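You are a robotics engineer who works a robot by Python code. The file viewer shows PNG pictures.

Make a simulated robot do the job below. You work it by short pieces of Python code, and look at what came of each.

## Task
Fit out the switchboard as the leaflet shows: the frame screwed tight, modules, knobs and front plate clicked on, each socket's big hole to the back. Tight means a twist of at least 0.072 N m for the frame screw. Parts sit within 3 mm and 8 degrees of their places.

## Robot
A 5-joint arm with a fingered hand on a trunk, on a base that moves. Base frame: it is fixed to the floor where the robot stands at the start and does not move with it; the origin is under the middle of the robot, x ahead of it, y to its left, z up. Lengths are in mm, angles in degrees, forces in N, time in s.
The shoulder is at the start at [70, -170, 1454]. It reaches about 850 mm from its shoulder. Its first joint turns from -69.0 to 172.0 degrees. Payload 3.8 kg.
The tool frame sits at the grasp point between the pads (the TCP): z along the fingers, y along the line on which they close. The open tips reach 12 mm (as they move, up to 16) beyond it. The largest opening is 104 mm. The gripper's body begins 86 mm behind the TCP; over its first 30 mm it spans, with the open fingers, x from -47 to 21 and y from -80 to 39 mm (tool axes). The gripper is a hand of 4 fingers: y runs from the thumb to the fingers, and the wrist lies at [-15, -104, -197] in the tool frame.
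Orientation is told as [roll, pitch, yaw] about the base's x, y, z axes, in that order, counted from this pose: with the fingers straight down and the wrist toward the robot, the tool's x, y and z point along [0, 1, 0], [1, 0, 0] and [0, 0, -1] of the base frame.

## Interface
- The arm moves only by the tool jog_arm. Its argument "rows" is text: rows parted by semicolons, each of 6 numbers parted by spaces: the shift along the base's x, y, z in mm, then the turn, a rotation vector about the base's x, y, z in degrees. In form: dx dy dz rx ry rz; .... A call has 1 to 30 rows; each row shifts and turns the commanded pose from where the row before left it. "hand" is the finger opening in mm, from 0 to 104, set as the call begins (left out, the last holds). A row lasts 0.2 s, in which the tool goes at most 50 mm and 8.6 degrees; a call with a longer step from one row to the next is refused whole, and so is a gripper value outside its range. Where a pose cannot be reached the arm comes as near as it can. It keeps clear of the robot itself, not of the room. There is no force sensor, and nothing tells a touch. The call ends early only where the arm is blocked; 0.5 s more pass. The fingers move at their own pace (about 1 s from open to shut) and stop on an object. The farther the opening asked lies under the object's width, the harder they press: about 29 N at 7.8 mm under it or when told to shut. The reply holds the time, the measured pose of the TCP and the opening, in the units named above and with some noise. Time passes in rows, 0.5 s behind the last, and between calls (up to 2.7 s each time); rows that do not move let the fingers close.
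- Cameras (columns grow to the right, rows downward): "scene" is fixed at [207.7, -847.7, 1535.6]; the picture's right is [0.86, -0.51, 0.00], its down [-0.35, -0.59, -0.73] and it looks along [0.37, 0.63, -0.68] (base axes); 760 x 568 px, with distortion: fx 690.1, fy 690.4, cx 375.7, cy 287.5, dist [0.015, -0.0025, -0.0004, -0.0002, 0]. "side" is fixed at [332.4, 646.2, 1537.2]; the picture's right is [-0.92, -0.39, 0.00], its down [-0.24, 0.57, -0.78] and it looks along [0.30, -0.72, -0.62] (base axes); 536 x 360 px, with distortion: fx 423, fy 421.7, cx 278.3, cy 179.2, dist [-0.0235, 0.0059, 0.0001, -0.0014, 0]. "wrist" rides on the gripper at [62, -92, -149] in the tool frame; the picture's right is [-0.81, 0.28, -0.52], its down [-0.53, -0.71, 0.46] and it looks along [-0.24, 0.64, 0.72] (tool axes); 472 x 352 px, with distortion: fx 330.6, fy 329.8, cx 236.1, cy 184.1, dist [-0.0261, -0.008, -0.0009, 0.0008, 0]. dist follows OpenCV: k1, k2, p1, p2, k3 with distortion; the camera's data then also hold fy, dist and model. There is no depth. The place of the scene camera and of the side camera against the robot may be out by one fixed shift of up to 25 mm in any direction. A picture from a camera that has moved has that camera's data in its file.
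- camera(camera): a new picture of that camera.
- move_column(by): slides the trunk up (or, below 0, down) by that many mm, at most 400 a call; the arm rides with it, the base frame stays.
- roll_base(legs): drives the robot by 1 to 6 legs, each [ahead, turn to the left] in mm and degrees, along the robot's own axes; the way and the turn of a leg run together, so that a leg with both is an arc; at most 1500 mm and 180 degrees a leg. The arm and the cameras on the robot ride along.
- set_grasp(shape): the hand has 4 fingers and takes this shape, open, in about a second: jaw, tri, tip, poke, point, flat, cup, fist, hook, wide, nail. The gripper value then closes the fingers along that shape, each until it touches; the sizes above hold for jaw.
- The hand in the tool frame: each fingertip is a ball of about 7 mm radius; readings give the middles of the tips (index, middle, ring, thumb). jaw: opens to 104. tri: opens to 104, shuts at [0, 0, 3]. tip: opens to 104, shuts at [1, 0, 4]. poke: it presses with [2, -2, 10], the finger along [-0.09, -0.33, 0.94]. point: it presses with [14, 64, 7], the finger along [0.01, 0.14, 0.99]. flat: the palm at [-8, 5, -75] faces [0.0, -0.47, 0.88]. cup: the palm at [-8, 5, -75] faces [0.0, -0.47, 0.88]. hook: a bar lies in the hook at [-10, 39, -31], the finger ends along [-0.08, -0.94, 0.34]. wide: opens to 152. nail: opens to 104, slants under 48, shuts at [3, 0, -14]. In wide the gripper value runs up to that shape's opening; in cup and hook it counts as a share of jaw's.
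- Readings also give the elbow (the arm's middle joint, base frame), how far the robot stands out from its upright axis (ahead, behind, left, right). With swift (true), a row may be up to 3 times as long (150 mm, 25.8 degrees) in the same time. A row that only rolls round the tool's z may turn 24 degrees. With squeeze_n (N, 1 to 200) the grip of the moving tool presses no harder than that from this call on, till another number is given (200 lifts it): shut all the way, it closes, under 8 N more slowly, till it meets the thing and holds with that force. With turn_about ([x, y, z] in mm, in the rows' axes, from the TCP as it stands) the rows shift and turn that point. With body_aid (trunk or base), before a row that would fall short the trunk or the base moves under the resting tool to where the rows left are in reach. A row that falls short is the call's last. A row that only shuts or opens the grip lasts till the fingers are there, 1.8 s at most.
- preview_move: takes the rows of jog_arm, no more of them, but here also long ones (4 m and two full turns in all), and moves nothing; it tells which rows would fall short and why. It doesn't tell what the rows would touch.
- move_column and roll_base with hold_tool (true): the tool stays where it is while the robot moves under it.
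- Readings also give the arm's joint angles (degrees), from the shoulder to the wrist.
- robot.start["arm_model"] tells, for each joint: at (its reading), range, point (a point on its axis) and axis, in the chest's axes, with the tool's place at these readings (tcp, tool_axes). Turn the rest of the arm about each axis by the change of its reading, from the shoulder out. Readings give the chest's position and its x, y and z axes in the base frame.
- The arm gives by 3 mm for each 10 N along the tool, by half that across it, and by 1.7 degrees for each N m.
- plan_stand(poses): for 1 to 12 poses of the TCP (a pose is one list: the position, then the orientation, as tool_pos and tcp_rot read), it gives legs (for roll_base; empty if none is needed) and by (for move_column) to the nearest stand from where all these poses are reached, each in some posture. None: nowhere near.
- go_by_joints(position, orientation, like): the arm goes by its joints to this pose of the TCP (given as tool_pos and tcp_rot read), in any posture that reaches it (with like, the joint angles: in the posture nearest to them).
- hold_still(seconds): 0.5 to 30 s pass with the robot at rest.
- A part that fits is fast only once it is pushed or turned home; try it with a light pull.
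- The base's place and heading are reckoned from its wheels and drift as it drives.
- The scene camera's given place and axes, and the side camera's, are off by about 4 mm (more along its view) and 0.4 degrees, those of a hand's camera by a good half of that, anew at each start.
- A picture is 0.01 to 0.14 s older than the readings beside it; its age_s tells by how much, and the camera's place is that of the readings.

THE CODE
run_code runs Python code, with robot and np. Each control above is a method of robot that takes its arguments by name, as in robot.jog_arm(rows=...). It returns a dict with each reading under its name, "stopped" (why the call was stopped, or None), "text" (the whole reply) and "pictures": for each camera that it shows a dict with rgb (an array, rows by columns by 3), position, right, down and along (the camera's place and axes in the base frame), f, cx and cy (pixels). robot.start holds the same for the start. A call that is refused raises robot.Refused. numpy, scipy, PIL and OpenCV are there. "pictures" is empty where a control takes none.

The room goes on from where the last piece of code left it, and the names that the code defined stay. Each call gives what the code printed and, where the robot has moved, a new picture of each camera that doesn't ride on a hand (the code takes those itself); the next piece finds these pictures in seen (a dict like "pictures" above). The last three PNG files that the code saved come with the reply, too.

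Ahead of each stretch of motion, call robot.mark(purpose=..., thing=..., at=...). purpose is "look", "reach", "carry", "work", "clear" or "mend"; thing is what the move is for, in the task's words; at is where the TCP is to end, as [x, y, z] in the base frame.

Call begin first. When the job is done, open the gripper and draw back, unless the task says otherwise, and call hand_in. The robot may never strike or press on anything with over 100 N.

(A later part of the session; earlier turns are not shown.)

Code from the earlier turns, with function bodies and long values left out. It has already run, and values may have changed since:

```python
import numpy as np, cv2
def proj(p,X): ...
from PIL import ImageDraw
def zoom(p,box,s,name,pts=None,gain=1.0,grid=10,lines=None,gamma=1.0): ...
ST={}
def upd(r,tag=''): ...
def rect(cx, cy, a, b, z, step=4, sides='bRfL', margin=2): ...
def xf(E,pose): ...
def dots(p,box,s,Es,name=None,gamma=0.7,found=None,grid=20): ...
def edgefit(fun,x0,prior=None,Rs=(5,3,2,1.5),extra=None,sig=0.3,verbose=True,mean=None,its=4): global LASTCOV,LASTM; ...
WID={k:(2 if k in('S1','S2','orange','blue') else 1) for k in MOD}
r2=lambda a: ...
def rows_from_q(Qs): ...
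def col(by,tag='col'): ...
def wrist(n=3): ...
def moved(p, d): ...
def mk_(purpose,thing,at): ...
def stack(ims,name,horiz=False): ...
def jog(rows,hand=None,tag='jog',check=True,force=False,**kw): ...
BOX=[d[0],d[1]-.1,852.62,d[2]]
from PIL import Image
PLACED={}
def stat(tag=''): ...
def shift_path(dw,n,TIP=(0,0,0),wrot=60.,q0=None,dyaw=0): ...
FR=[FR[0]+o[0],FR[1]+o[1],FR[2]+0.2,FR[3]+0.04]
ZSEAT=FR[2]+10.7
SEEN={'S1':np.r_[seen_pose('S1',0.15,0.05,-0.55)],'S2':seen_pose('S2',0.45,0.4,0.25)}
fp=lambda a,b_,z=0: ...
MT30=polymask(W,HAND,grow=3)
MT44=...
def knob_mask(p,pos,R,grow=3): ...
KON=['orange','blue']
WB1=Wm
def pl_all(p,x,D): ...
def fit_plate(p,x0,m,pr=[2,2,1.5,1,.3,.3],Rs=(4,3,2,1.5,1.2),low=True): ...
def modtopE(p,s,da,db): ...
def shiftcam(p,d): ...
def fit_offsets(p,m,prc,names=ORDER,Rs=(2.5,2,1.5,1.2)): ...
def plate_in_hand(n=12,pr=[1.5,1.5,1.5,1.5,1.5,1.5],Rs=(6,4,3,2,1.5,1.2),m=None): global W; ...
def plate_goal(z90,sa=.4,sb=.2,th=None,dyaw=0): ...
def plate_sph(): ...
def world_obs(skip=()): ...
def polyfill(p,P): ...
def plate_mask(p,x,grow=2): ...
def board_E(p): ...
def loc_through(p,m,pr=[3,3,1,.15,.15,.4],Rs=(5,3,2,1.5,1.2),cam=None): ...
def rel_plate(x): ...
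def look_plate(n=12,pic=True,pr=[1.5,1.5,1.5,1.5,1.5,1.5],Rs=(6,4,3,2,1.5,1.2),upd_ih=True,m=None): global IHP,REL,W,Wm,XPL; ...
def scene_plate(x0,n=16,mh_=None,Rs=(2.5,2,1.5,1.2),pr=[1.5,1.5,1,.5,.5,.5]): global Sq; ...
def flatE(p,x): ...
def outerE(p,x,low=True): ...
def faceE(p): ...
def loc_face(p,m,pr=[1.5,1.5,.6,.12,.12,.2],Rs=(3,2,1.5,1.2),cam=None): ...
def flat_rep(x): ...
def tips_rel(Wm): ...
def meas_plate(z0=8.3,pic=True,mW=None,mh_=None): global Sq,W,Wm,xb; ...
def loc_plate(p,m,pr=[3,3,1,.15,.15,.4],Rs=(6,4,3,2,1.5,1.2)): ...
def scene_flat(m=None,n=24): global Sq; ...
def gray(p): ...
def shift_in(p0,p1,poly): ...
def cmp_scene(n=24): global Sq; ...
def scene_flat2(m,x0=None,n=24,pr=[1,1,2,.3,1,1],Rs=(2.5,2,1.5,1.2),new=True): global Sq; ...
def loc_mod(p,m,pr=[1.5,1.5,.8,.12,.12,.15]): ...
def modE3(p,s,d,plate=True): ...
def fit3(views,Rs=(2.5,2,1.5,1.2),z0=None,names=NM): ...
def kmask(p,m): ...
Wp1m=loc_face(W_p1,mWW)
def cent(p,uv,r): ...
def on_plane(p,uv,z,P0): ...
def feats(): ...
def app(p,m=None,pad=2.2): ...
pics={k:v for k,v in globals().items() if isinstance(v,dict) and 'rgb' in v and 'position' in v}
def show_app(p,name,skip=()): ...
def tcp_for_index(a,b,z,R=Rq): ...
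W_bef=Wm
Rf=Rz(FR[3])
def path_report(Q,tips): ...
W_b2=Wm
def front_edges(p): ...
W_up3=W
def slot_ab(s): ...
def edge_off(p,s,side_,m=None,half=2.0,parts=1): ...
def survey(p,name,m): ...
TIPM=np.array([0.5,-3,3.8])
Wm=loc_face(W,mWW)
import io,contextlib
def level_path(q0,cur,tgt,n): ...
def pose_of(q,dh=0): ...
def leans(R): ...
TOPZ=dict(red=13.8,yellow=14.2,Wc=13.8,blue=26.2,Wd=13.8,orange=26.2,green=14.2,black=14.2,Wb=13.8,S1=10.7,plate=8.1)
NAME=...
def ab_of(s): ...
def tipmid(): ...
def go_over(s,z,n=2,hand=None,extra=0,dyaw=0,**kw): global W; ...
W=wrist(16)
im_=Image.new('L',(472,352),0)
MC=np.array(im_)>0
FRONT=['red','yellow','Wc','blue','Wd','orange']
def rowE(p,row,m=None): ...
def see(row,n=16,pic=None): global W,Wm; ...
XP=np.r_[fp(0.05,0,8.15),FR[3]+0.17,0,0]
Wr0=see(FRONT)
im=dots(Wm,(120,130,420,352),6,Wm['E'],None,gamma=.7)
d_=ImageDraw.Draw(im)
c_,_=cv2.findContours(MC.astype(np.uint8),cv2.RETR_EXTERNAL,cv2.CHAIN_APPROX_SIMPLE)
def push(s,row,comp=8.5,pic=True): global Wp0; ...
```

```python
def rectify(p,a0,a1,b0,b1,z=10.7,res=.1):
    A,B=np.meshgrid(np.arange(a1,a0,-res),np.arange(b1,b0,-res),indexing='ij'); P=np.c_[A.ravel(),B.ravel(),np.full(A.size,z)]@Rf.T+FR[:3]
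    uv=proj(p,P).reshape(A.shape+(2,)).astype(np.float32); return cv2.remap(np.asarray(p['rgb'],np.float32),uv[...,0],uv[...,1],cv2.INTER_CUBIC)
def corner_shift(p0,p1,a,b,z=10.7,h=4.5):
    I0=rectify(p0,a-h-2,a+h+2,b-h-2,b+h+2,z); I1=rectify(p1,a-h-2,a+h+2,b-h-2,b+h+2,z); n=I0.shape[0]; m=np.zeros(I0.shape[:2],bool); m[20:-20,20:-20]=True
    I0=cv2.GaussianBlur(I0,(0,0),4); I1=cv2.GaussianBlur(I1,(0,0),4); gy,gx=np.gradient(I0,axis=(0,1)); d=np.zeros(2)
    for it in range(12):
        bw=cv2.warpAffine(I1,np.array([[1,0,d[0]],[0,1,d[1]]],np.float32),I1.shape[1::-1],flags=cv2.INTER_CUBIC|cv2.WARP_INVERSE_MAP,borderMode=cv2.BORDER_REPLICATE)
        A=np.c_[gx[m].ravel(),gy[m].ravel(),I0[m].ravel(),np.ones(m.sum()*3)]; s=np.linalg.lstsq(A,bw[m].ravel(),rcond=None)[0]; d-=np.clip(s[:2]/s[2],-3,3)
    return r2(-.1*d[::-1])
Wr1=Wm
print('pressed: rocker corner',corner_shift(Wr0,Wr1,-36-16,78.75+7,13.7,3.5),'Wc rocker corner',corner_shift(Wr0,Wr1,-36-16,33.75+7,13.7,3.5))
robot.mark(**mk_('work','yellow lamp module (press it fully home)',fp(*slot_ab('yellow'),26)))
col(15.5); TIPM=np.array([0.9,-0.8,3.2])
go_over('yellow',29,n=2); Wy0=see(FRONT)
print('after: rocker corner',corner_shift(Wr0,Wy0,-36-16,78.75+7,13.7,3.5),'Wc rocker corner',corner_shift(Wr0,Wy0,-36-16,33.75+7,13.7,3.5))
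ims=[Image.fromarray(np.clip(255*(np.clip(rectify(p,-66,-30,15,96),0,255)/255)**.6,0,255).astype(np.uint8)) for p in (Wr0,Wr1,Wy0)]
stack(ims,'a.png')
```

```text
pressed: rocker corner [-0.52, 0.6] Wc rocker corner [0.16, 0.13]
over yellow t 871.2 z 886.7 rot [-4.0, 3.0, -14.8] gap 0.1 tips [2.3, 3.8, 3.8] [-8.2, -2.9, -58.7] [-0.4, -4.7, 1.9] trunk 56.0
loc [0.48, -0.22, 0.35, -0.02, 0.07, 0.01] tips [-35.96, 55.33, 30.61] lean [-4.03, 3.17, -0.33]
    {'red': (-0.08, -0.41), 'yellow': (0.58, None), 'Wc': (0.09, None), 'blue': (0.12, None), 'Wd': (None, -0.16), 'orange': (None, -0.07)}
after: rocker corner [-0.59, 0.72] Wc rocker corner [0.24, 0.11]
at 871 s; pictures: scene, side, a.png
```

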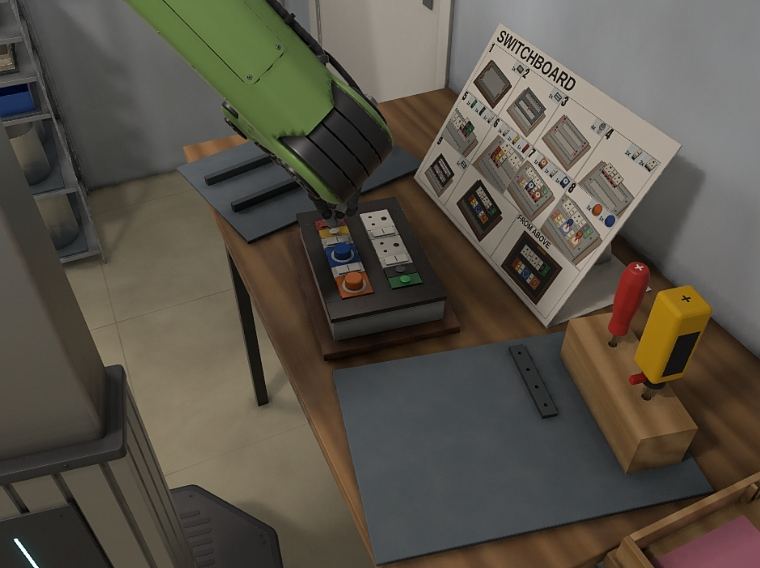

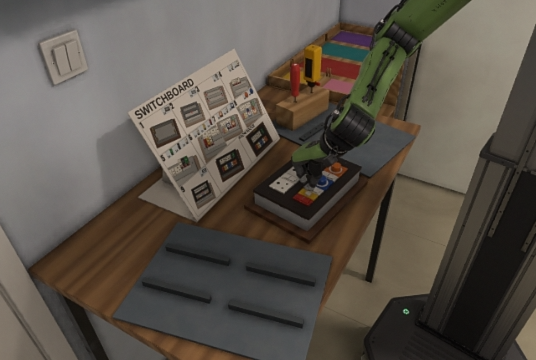

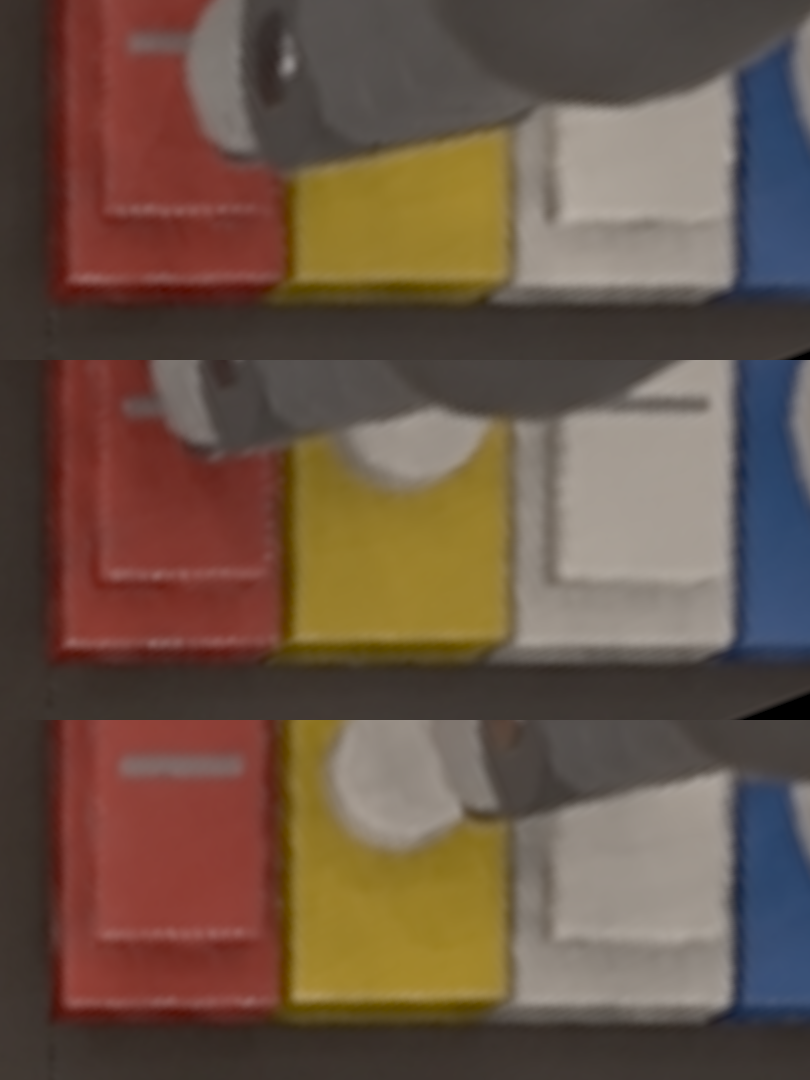

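```python
ddy=push('yellow',FRONT,pic=False); Wy1=Wm
def ab_shift(p0,p1,s):
    a0,b0=slot_ab(s); w=22.5*WID[PLACED[s]]/2
    return corner_shift(p0,p1,a0-22.5+1,b0+w-1,10.7,3.5)
print('yellow corner',ab_shift(Wy0,Wy1,'yellow'),'red',ab_shift(Wy0,Wy1,'red'),'Wc',ab_shift(Wy0,Wy1,'Wc'))
def rimg(p,a0,a1,b0,b1): return Image.fromarray(np.clip(255*(np.clip(rectify(p,a0,a1,b0,b1),0,255)/255)**.6,0,255).astype(np.uint8))
stack([rimg(p,-66,-30,-5,96) for p in (Wy0,Wy1)],'a.png')
```

```text
press yellow t 872.2 z 877.7 rot [-3.9, 2.6, -14.8] gap 0.1 tips [2.3, 3.8, 3.8] [-8.2, -2.9, -58.7] [-1.9, -4.5, 1.6] trunk 73.0
loc [0.24, 0.04, -0.17, 0.1, 0.04, 0.01] tips [-35.25, 55.23, 21.39] lean [-3.81, 2.79, -0.29]
    {'red': (-0.06, -0.39), 'yellow': (0.44, None), 'Wc': (0.08, None), 'blue': (0.12, None), 'Wd': (None, -0.18), 'orange': (None, -0.07)}
compression 6.87
yellow corner [-0.04, -0.02] red [-0.2, -0.08] Wc [-0.1, 0.12]
at 872 s; pictures: scene, side, a.png
```

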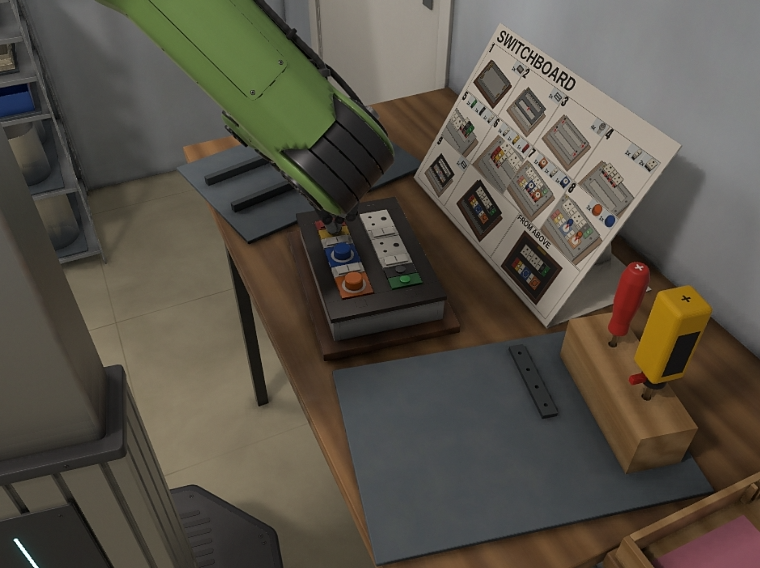

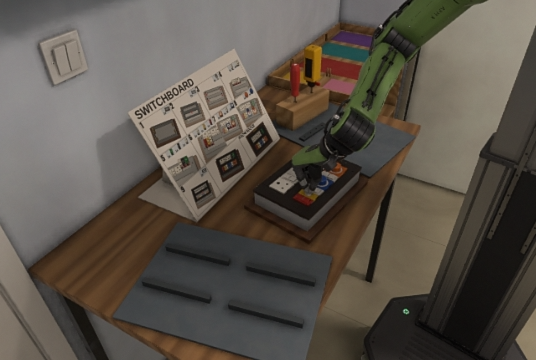

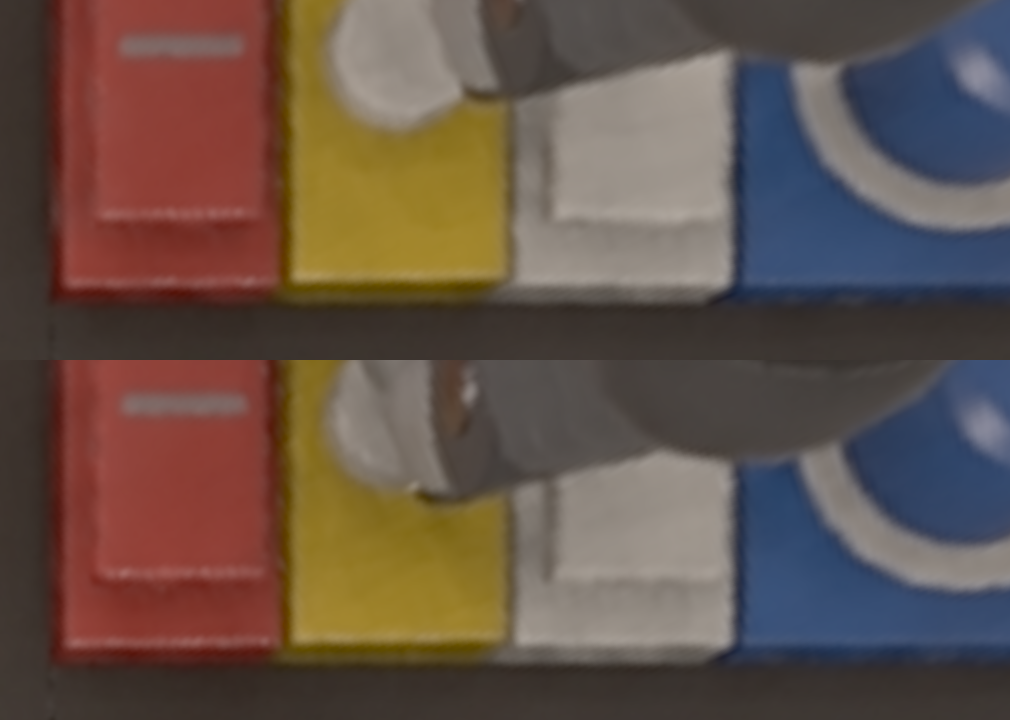

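```python
def more(d,row):
    p0=Wm; r=col(-d); stat('more')
    if r['stopped']: print('STOPPED',r['stopped'])
    see(row); print('more compression',r2(d-(p0['tp'][2]-Wm['tp'][2])))
more(3.2,FRONT); Wy2=Wm
print('yellow corner',ab_shift(Wy0,Wy2,'yellow'),'red',ab_shift(Wy0,Wy2,'red'),'Wc',ab_shift(Wy0,Wy2,'Wc'))
stack([rimg(p,-66,-30,-5,96) for p in (Wy0,Wy1,Wy2)],'a.png')
```

```text
more t 872.9 z 875.5 rot [-3.8, 2.4, -14.7] gap 0.1 tips [2.3, 2.6, 3.5] [-8.2, -2.9, -58.7] [-1.9, -4.5, 1.6] trunk 76.0
loc [0.64, -0.11, 1.08, 0.01, 0.02, -0.03] tips [-35.82, 55.49, 20.69] lean [-3.77, 2.47, -0.26]
    {'red': (-0.09, -0.38), 'yellow': (0.34, None), 'Wc': (0.02, None), 'blue': (0.11, None), 'Wd': (None, -0.21), 'orange': (None, -0.08)}
more compression 2.32
yellow corner [-0.08, 0.02] red [-0.17, -0.01] Wc [-0.19, 0.17]
at 873 s; pictures: scene, side, a.png
```

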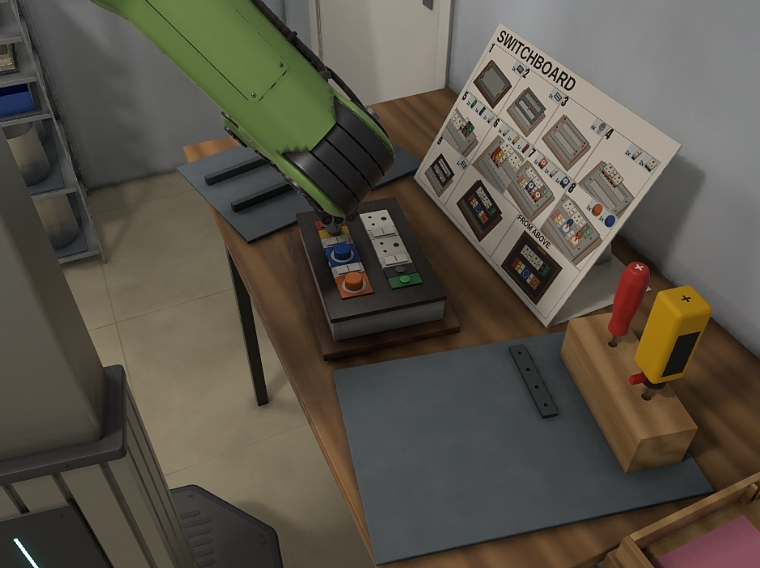

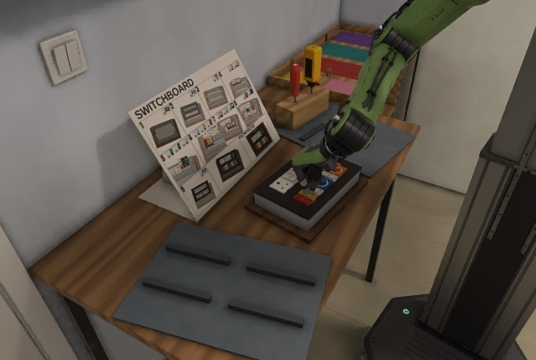

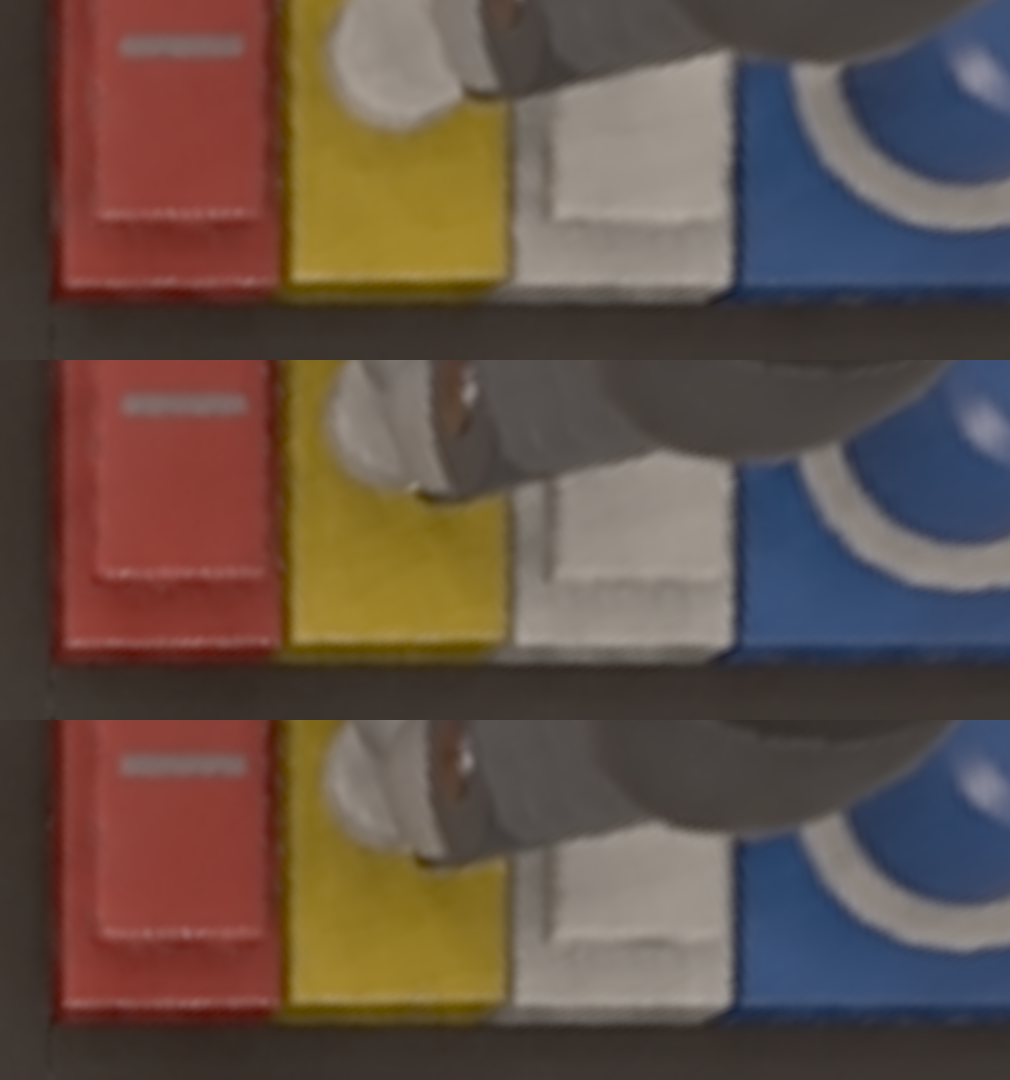

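```python
def reloc(p,m,plate=True):
    mm_=kmask(p,m); E=faceE(p); L=lambda d:[(moved(p,d),E,0,mm_)]+([(moved(p,d),outerE(p,XP),0,mm_)] if plate else [(moved(p,d),xf(rect(0,0,160,240,0,3),BOX),1,mm_)])
    d=edgefit(L,np.zeros(6),[2,2,.8,.15,.15,.25],Rs=(4,3,2,1.5,1.2),verbose=False); return moved(p,d)
VW=[('WB1',reloc(WB1,MT30|MT44,False)),('W_p1',Wp1m),('W_bef',W_bef),('Wy0',Wy0),('Wr0',Wr0),('Wr1',Wr1)]
ims=[]
for n_,p in VW:
    cam=Rf.T@(np.array(p['position'])-FR[:3]); im=rimg(p,-64,-44,-26,96).resize((1830,300),Image.BICUBIC); d_=ImageDraw.Draw(im)
    for b in (90,67.5,45,22.5,-22.5): d_.line([((96-b)*15,0),((96-b)*15,14)],fill=(0,255,255)); d_.line([((96-b)*15,270),((96-b)*15,300)],fill=(0,255,255))
    for b in (95,68,45,22,-22): d_.line([((96-b)*15-8,14.5*15),((96-b)*15+8,14.5*15)],fill=(255,0,255))
    d_.text((5,5),'%s cam %s'%(n_,r2(cam)),fill=(255,255,0)); ims.append(im)
stack(ims,'a.png')
```

```text
at 873 s; pictures: a.png
```

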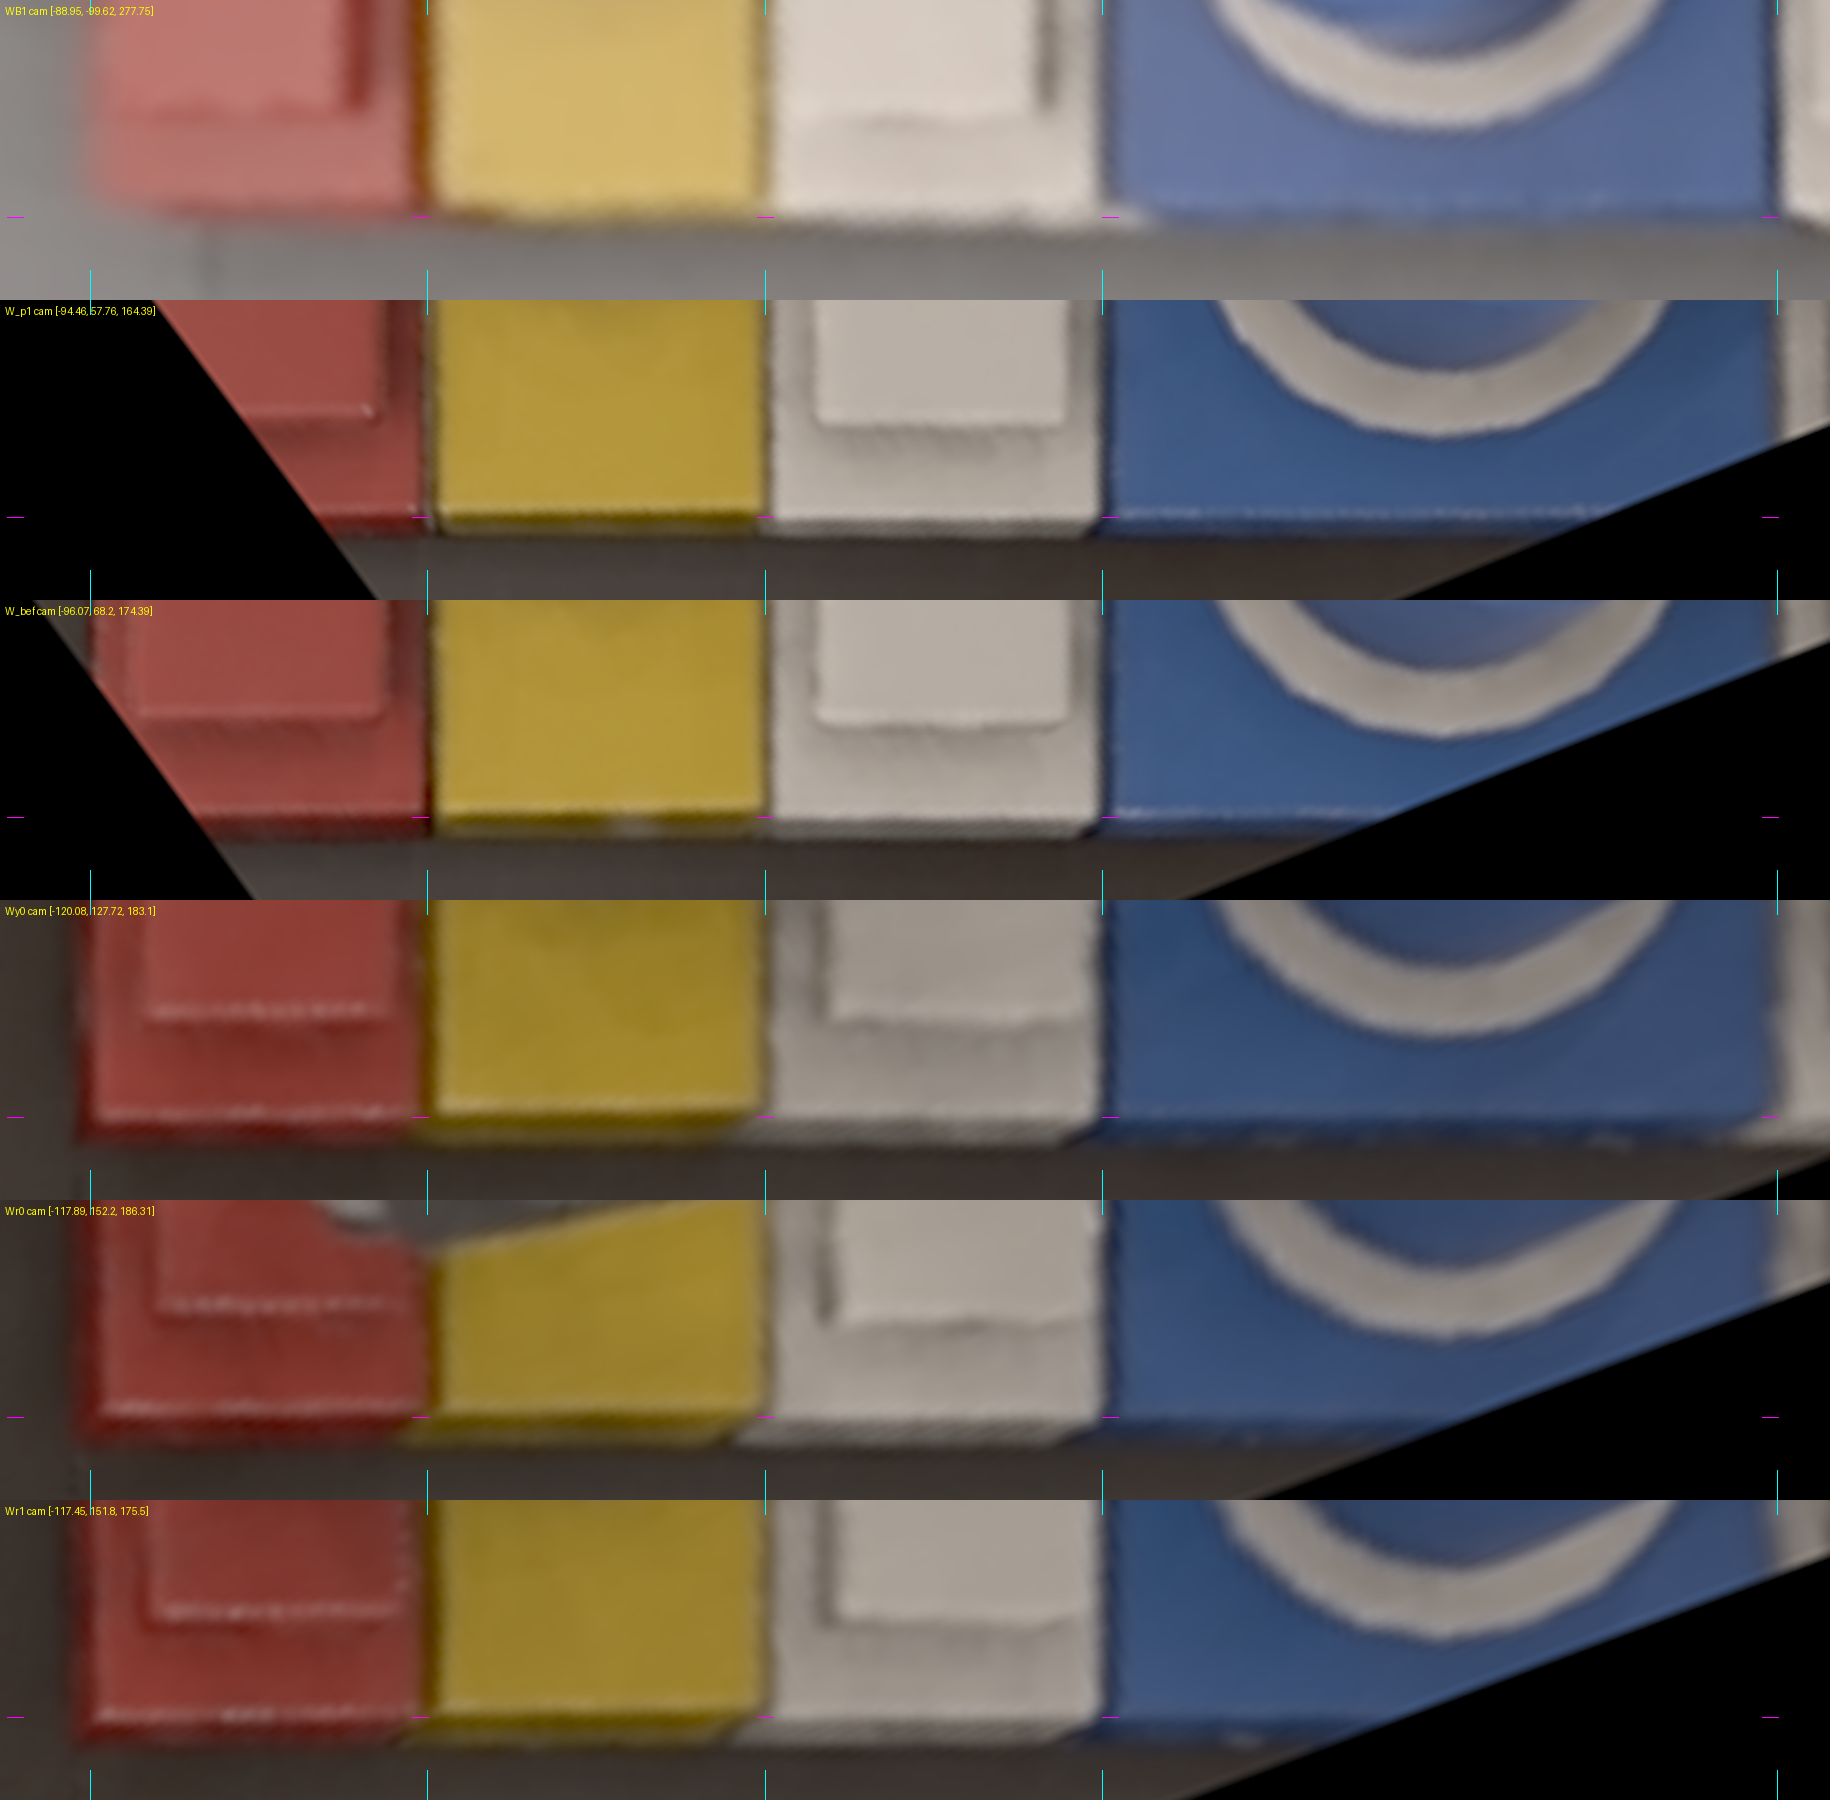

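```python
def strip(p,n_,a0,a1,b0,b1,ticks,z=10.7,s=13,gam=.7):
    cam=Rf.T@(np.array(p['position'])-FR[:3]); I=np.clip(255*(np.clip(rectify(p,a0,a1,b0,b1,z),0,255)/255)**gam,0,255).astype(np.uint8)
    im=Image.fromarray(I).resize((int((b1-b0)*s),int((a1-a0)*s)),Image.BICUBIC); d_=ImageDraw.Draw(im)
    for b in ticks:
        for y in range(0,im.height,40): d_.line([((b1-b)*s,y),((b1-b)*s,y+8)],fill=(0,255,255))
    d_.text((5,5),'%s cam %s slope b %.2f'%(n_,r2(cam),((b0+b1)/2-cam[1])/(cam[2]-z)),fill=(255,0,255)); return im
Wpm=reloc(pics['Wp'],MT30|MT44,False); Wup=reloc(W_up3,MC); Wb2=reloc(W_b2,MC)
stack([strip(p,n_,20,52,-96,48,(45,22.5,-22.5,-45,-67.5,-90,-56.25,-78.75),gam=.55) for n_,p in (('WB1',VW[0][1]),('Wp',Wpm),('W_b2',Wb2),('W_up3',Wup))],'a.png')
stack([strip(p,n_,-50,-14,-96,48,(45,22.5,-22.5,-45,-90,0,-67.5)) for n_,p in (('WB1',VW[0][1]),('W_p1',Wp1m),('Wy0',Wy0),('Wr1',Wr1))],'b.png')
```

```text
at 873 s; pictures: a.png, b.png
```

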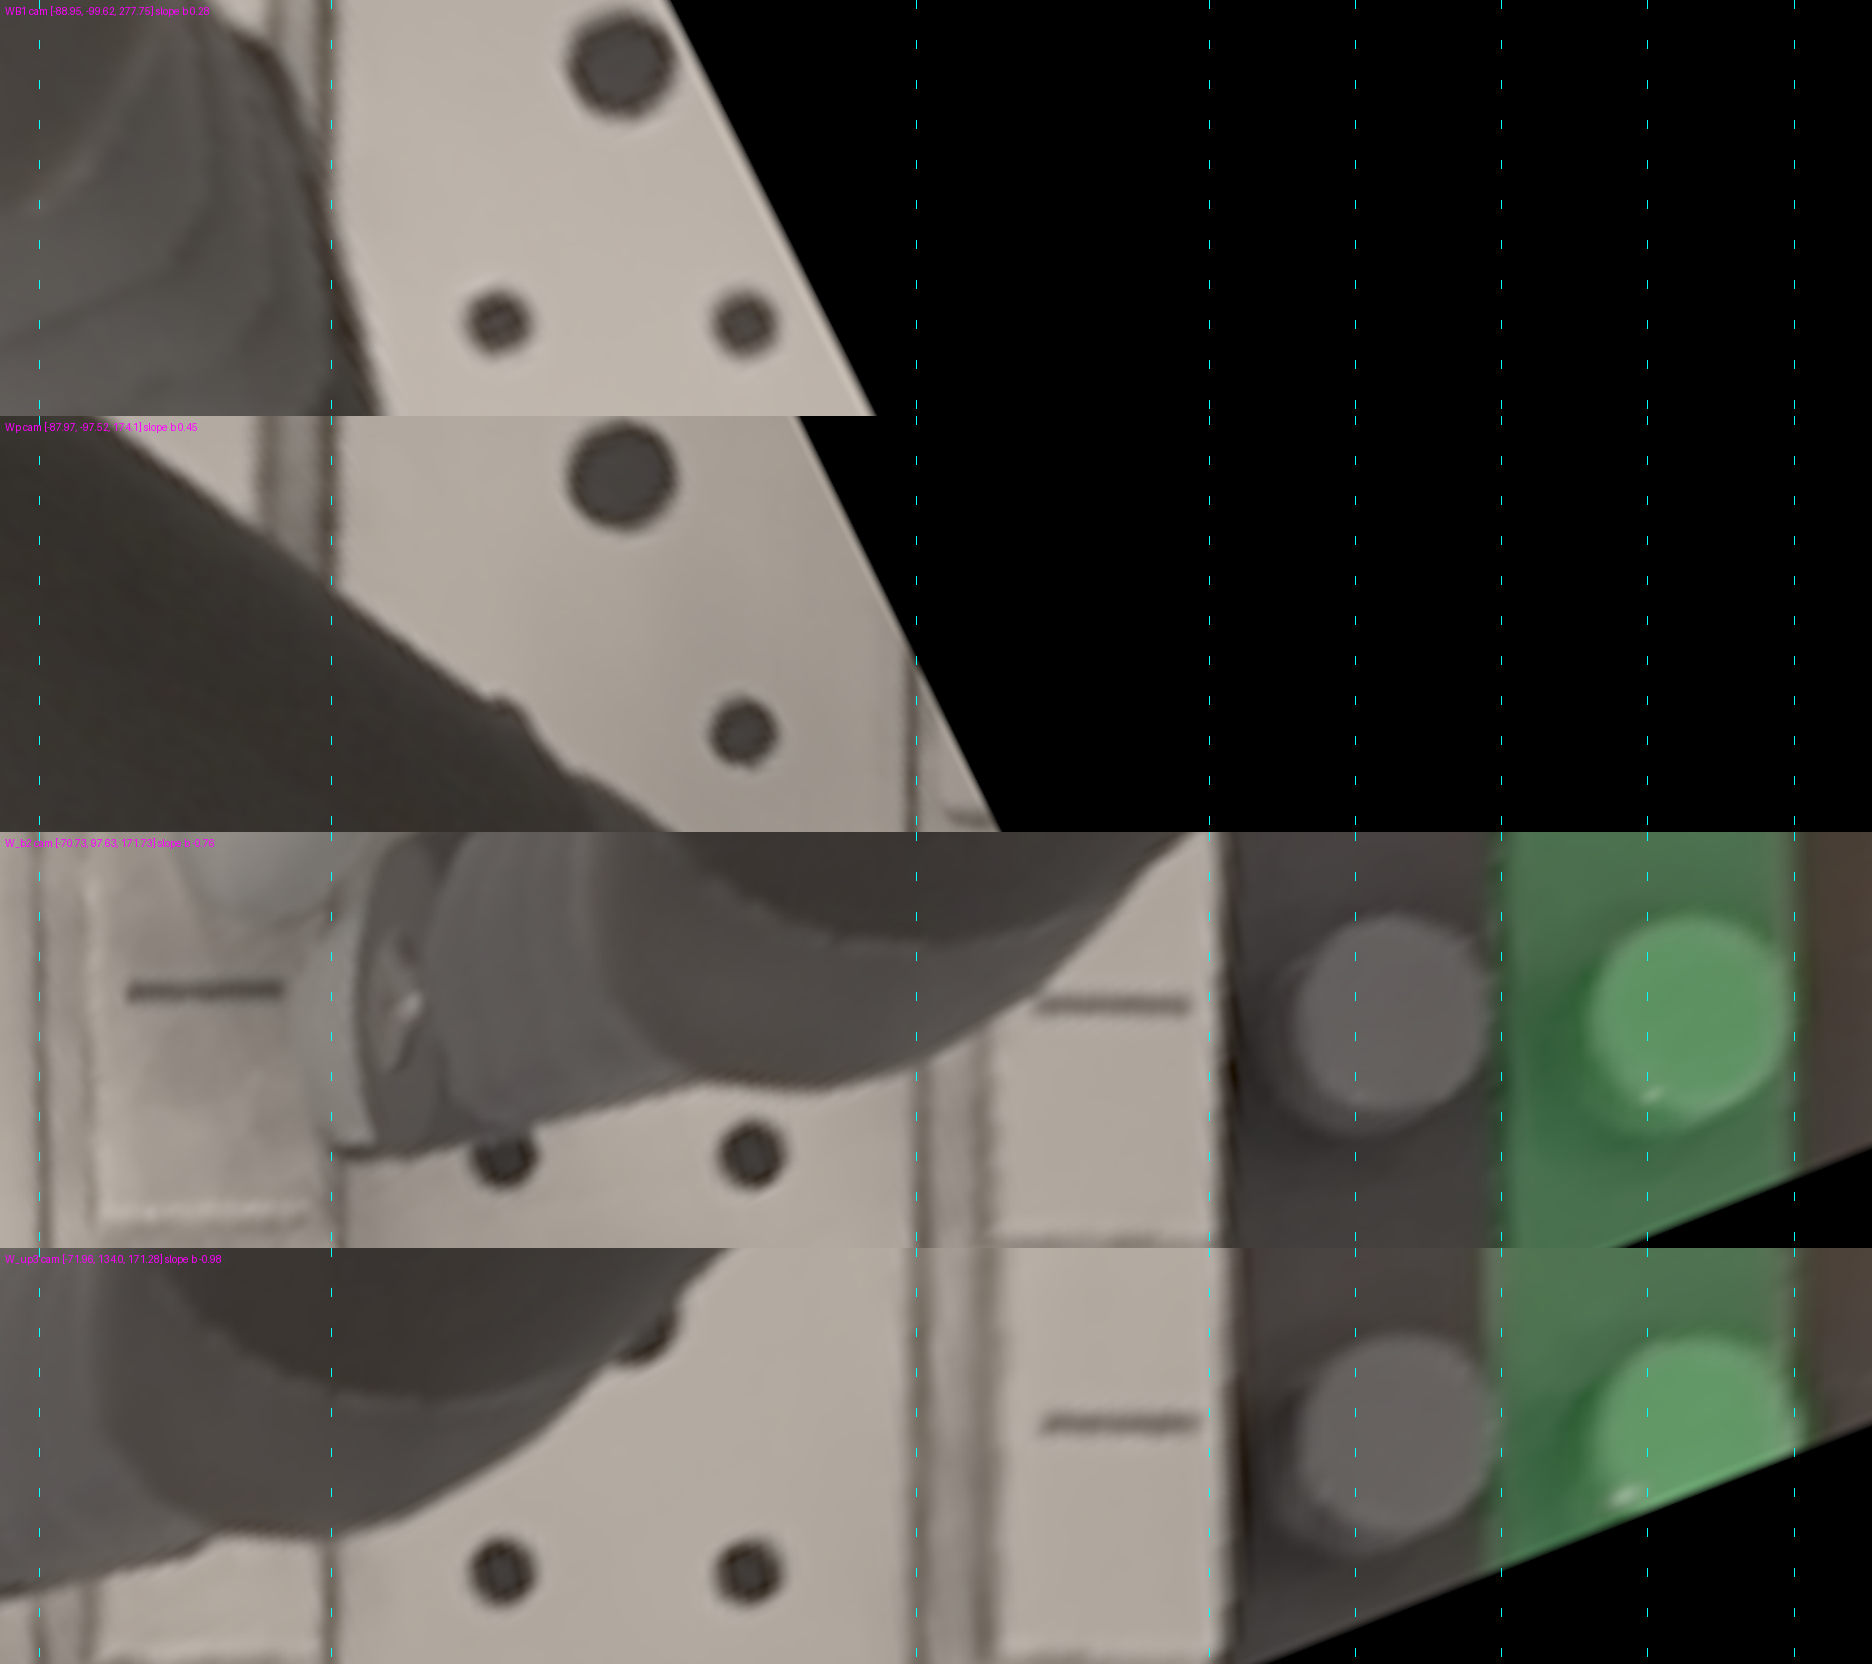

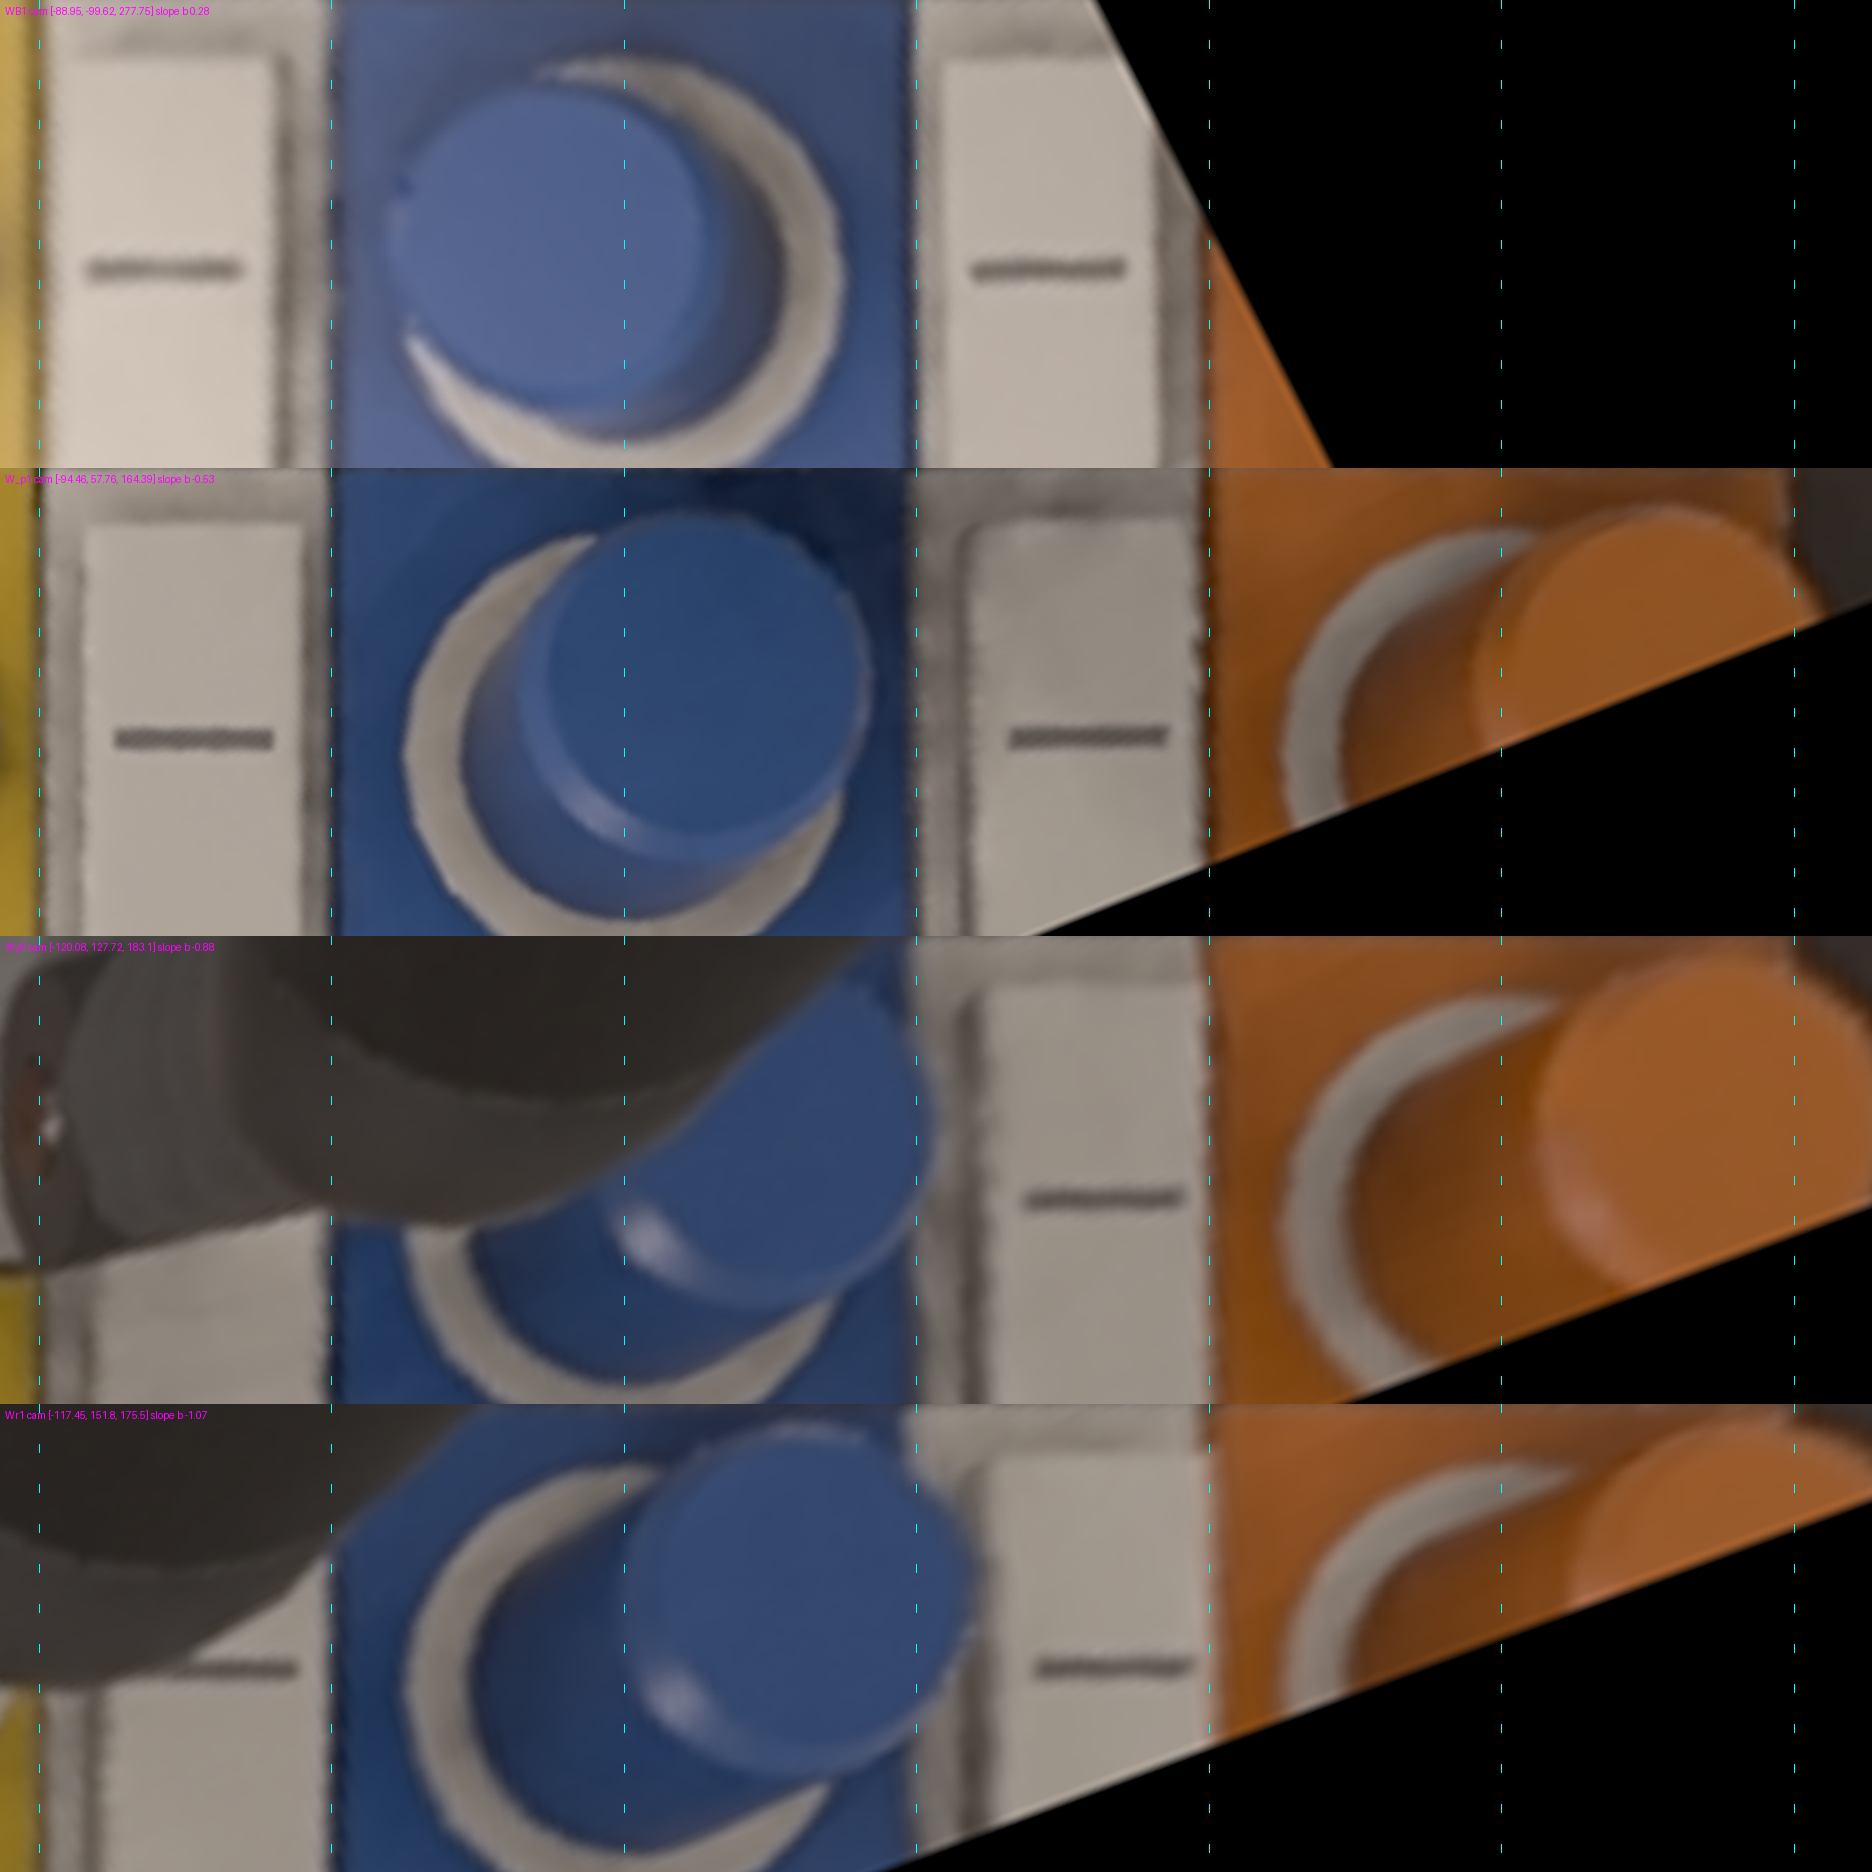

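```python
def ring_w(p,s,angs=(180,160,140,120,100)):
    a0,b0=slot_ab(s); g=(np.asarray(p['rgb'],np.float32)/255)**2.2; g=g[...,2] if s=='orange' else g[...,0]; rr=np.arange(10,19.5,.05); o=[]
    for an in angs:
        t=np.radians(an+np.linspace(-9,9,13)); P=np.array([[fp(a0+r*np.cos(u),b0+r*np.sin(u),11) for r in rr] for u in t]); uv=proj(p,P.reshape(-1,3)).reshape(len(t),-1,2).astype(np.float32)
        if uv[...,1].max()>349: o.append(None); continue
        pr_=cv2.remap(g,uv[...,0],uv[...,1],cv2.INTER_CUBIC).mean(0); gr=np.convolve(np.gradient(pr_),np.hanning(9),'same'); e=[]
        for sg in (1,-1):
            i=(sg*gr)[5:-5].argmax()+5; sl=slice(max(0,i-14),i+15); w_=np.clip(sg*gr[sl]-.4*sg*gr[i],0,None); e.append((w_*rr[sl]).sum()/w_.sum())
        o.append(round(float(e[1]-e[0]),2))
    return o
CMP=[9.2]
def nxt(s,row,ztrav,zover=None,n=2,dyaw=0):
    robot.mark(**mk_('work',NAME[s]+' (press it fully home)',fp(*ab_of(s),TOPZ[s]+11.5)))
    zt=(Wm['tp']+Wm['tR']@TIPM)[2]-FR[2]; col(CMP[0]+ztrav-zt)
    go_over(s,ztrav if zover is None else zover,n=n,dyaw=dyaw); return see(row)
def push(s,row,comp=9.0):
    p0=Wm; zt=(Wm['tp']+Wm['tR']@TIPM)[2]-FR[2]; dd=zt-(TOPZ[s]+8.3)+comp
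    r=col(-dd); stat('press '+s)
    if r['stopped']: print('STOPPED',r['stopped'])
    see(row); CMP[0]=0 if r['stopped'] else dd-(p0['tp'][2]-Wm['tp'][2]); print('compression',r2(CMP[0])); return Wm
A_=nxt('Wc',FRONT,29); print('ring',ring_w(A_,'blue'))
B_=push('Wc',FRONT); print('ring',ring_w(B_,'blue'))
stack([rimg(p,-66,-30,-30,72) for p in (A_,B_)],'a.png')
```

```text
over Wc t 874.9 z 886.2 rot [-4.1, 2.8, -14.7] gap 0.1 tips [2.1, 2.1, 4.5] [-8.2, -2.9, -58.7] [-1.8, -6.2, 1.6] trunk 58.0
loc [0.51, -0.24, 0.46, -0.01, -0.02, -0.07] tips [-37.34, 32.67, 29.9] lean [-4.07, 2.84, -0.28]
    {'red': (-0.06, -0.47), 'yellow': (0.42, -0.06), 'Wc': (0.08, None), 'blue': (0.09, None), 'Wd': (0.21, None), 'orange': (None, -0.03)}
ring [3.93, 3.89, 3.96, 3.94, 4.22]
press Wc t 875.5 z 878.8 rot [-3.8, 2.3, -14.2] gap 0.1 tips [2.1, 2.1, 4.5] [-8.2, -2.9, -58.7] [-1.8, -6.2, 1.6] trunk 74.0
loc [0.83, -0.23, 1.07, -0.09, -0.03, -0.11] tips [-37.73, 32.59, 23.17] lean [-3.83, 2.36, 0.16]
    {'red': (-0.07, -0.42), 'yellow': (0.4, -0.06), 'Wc': (-0.07, None), 'blue': (0.07, None), 'Wd': (0.18, None), 'orange': (None, -0.02)}
compression 9.82
ring [3.86, 3.91, 3.86, 3.79, -1.63]
at 876 s; pictures: scene, side, a.png
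```

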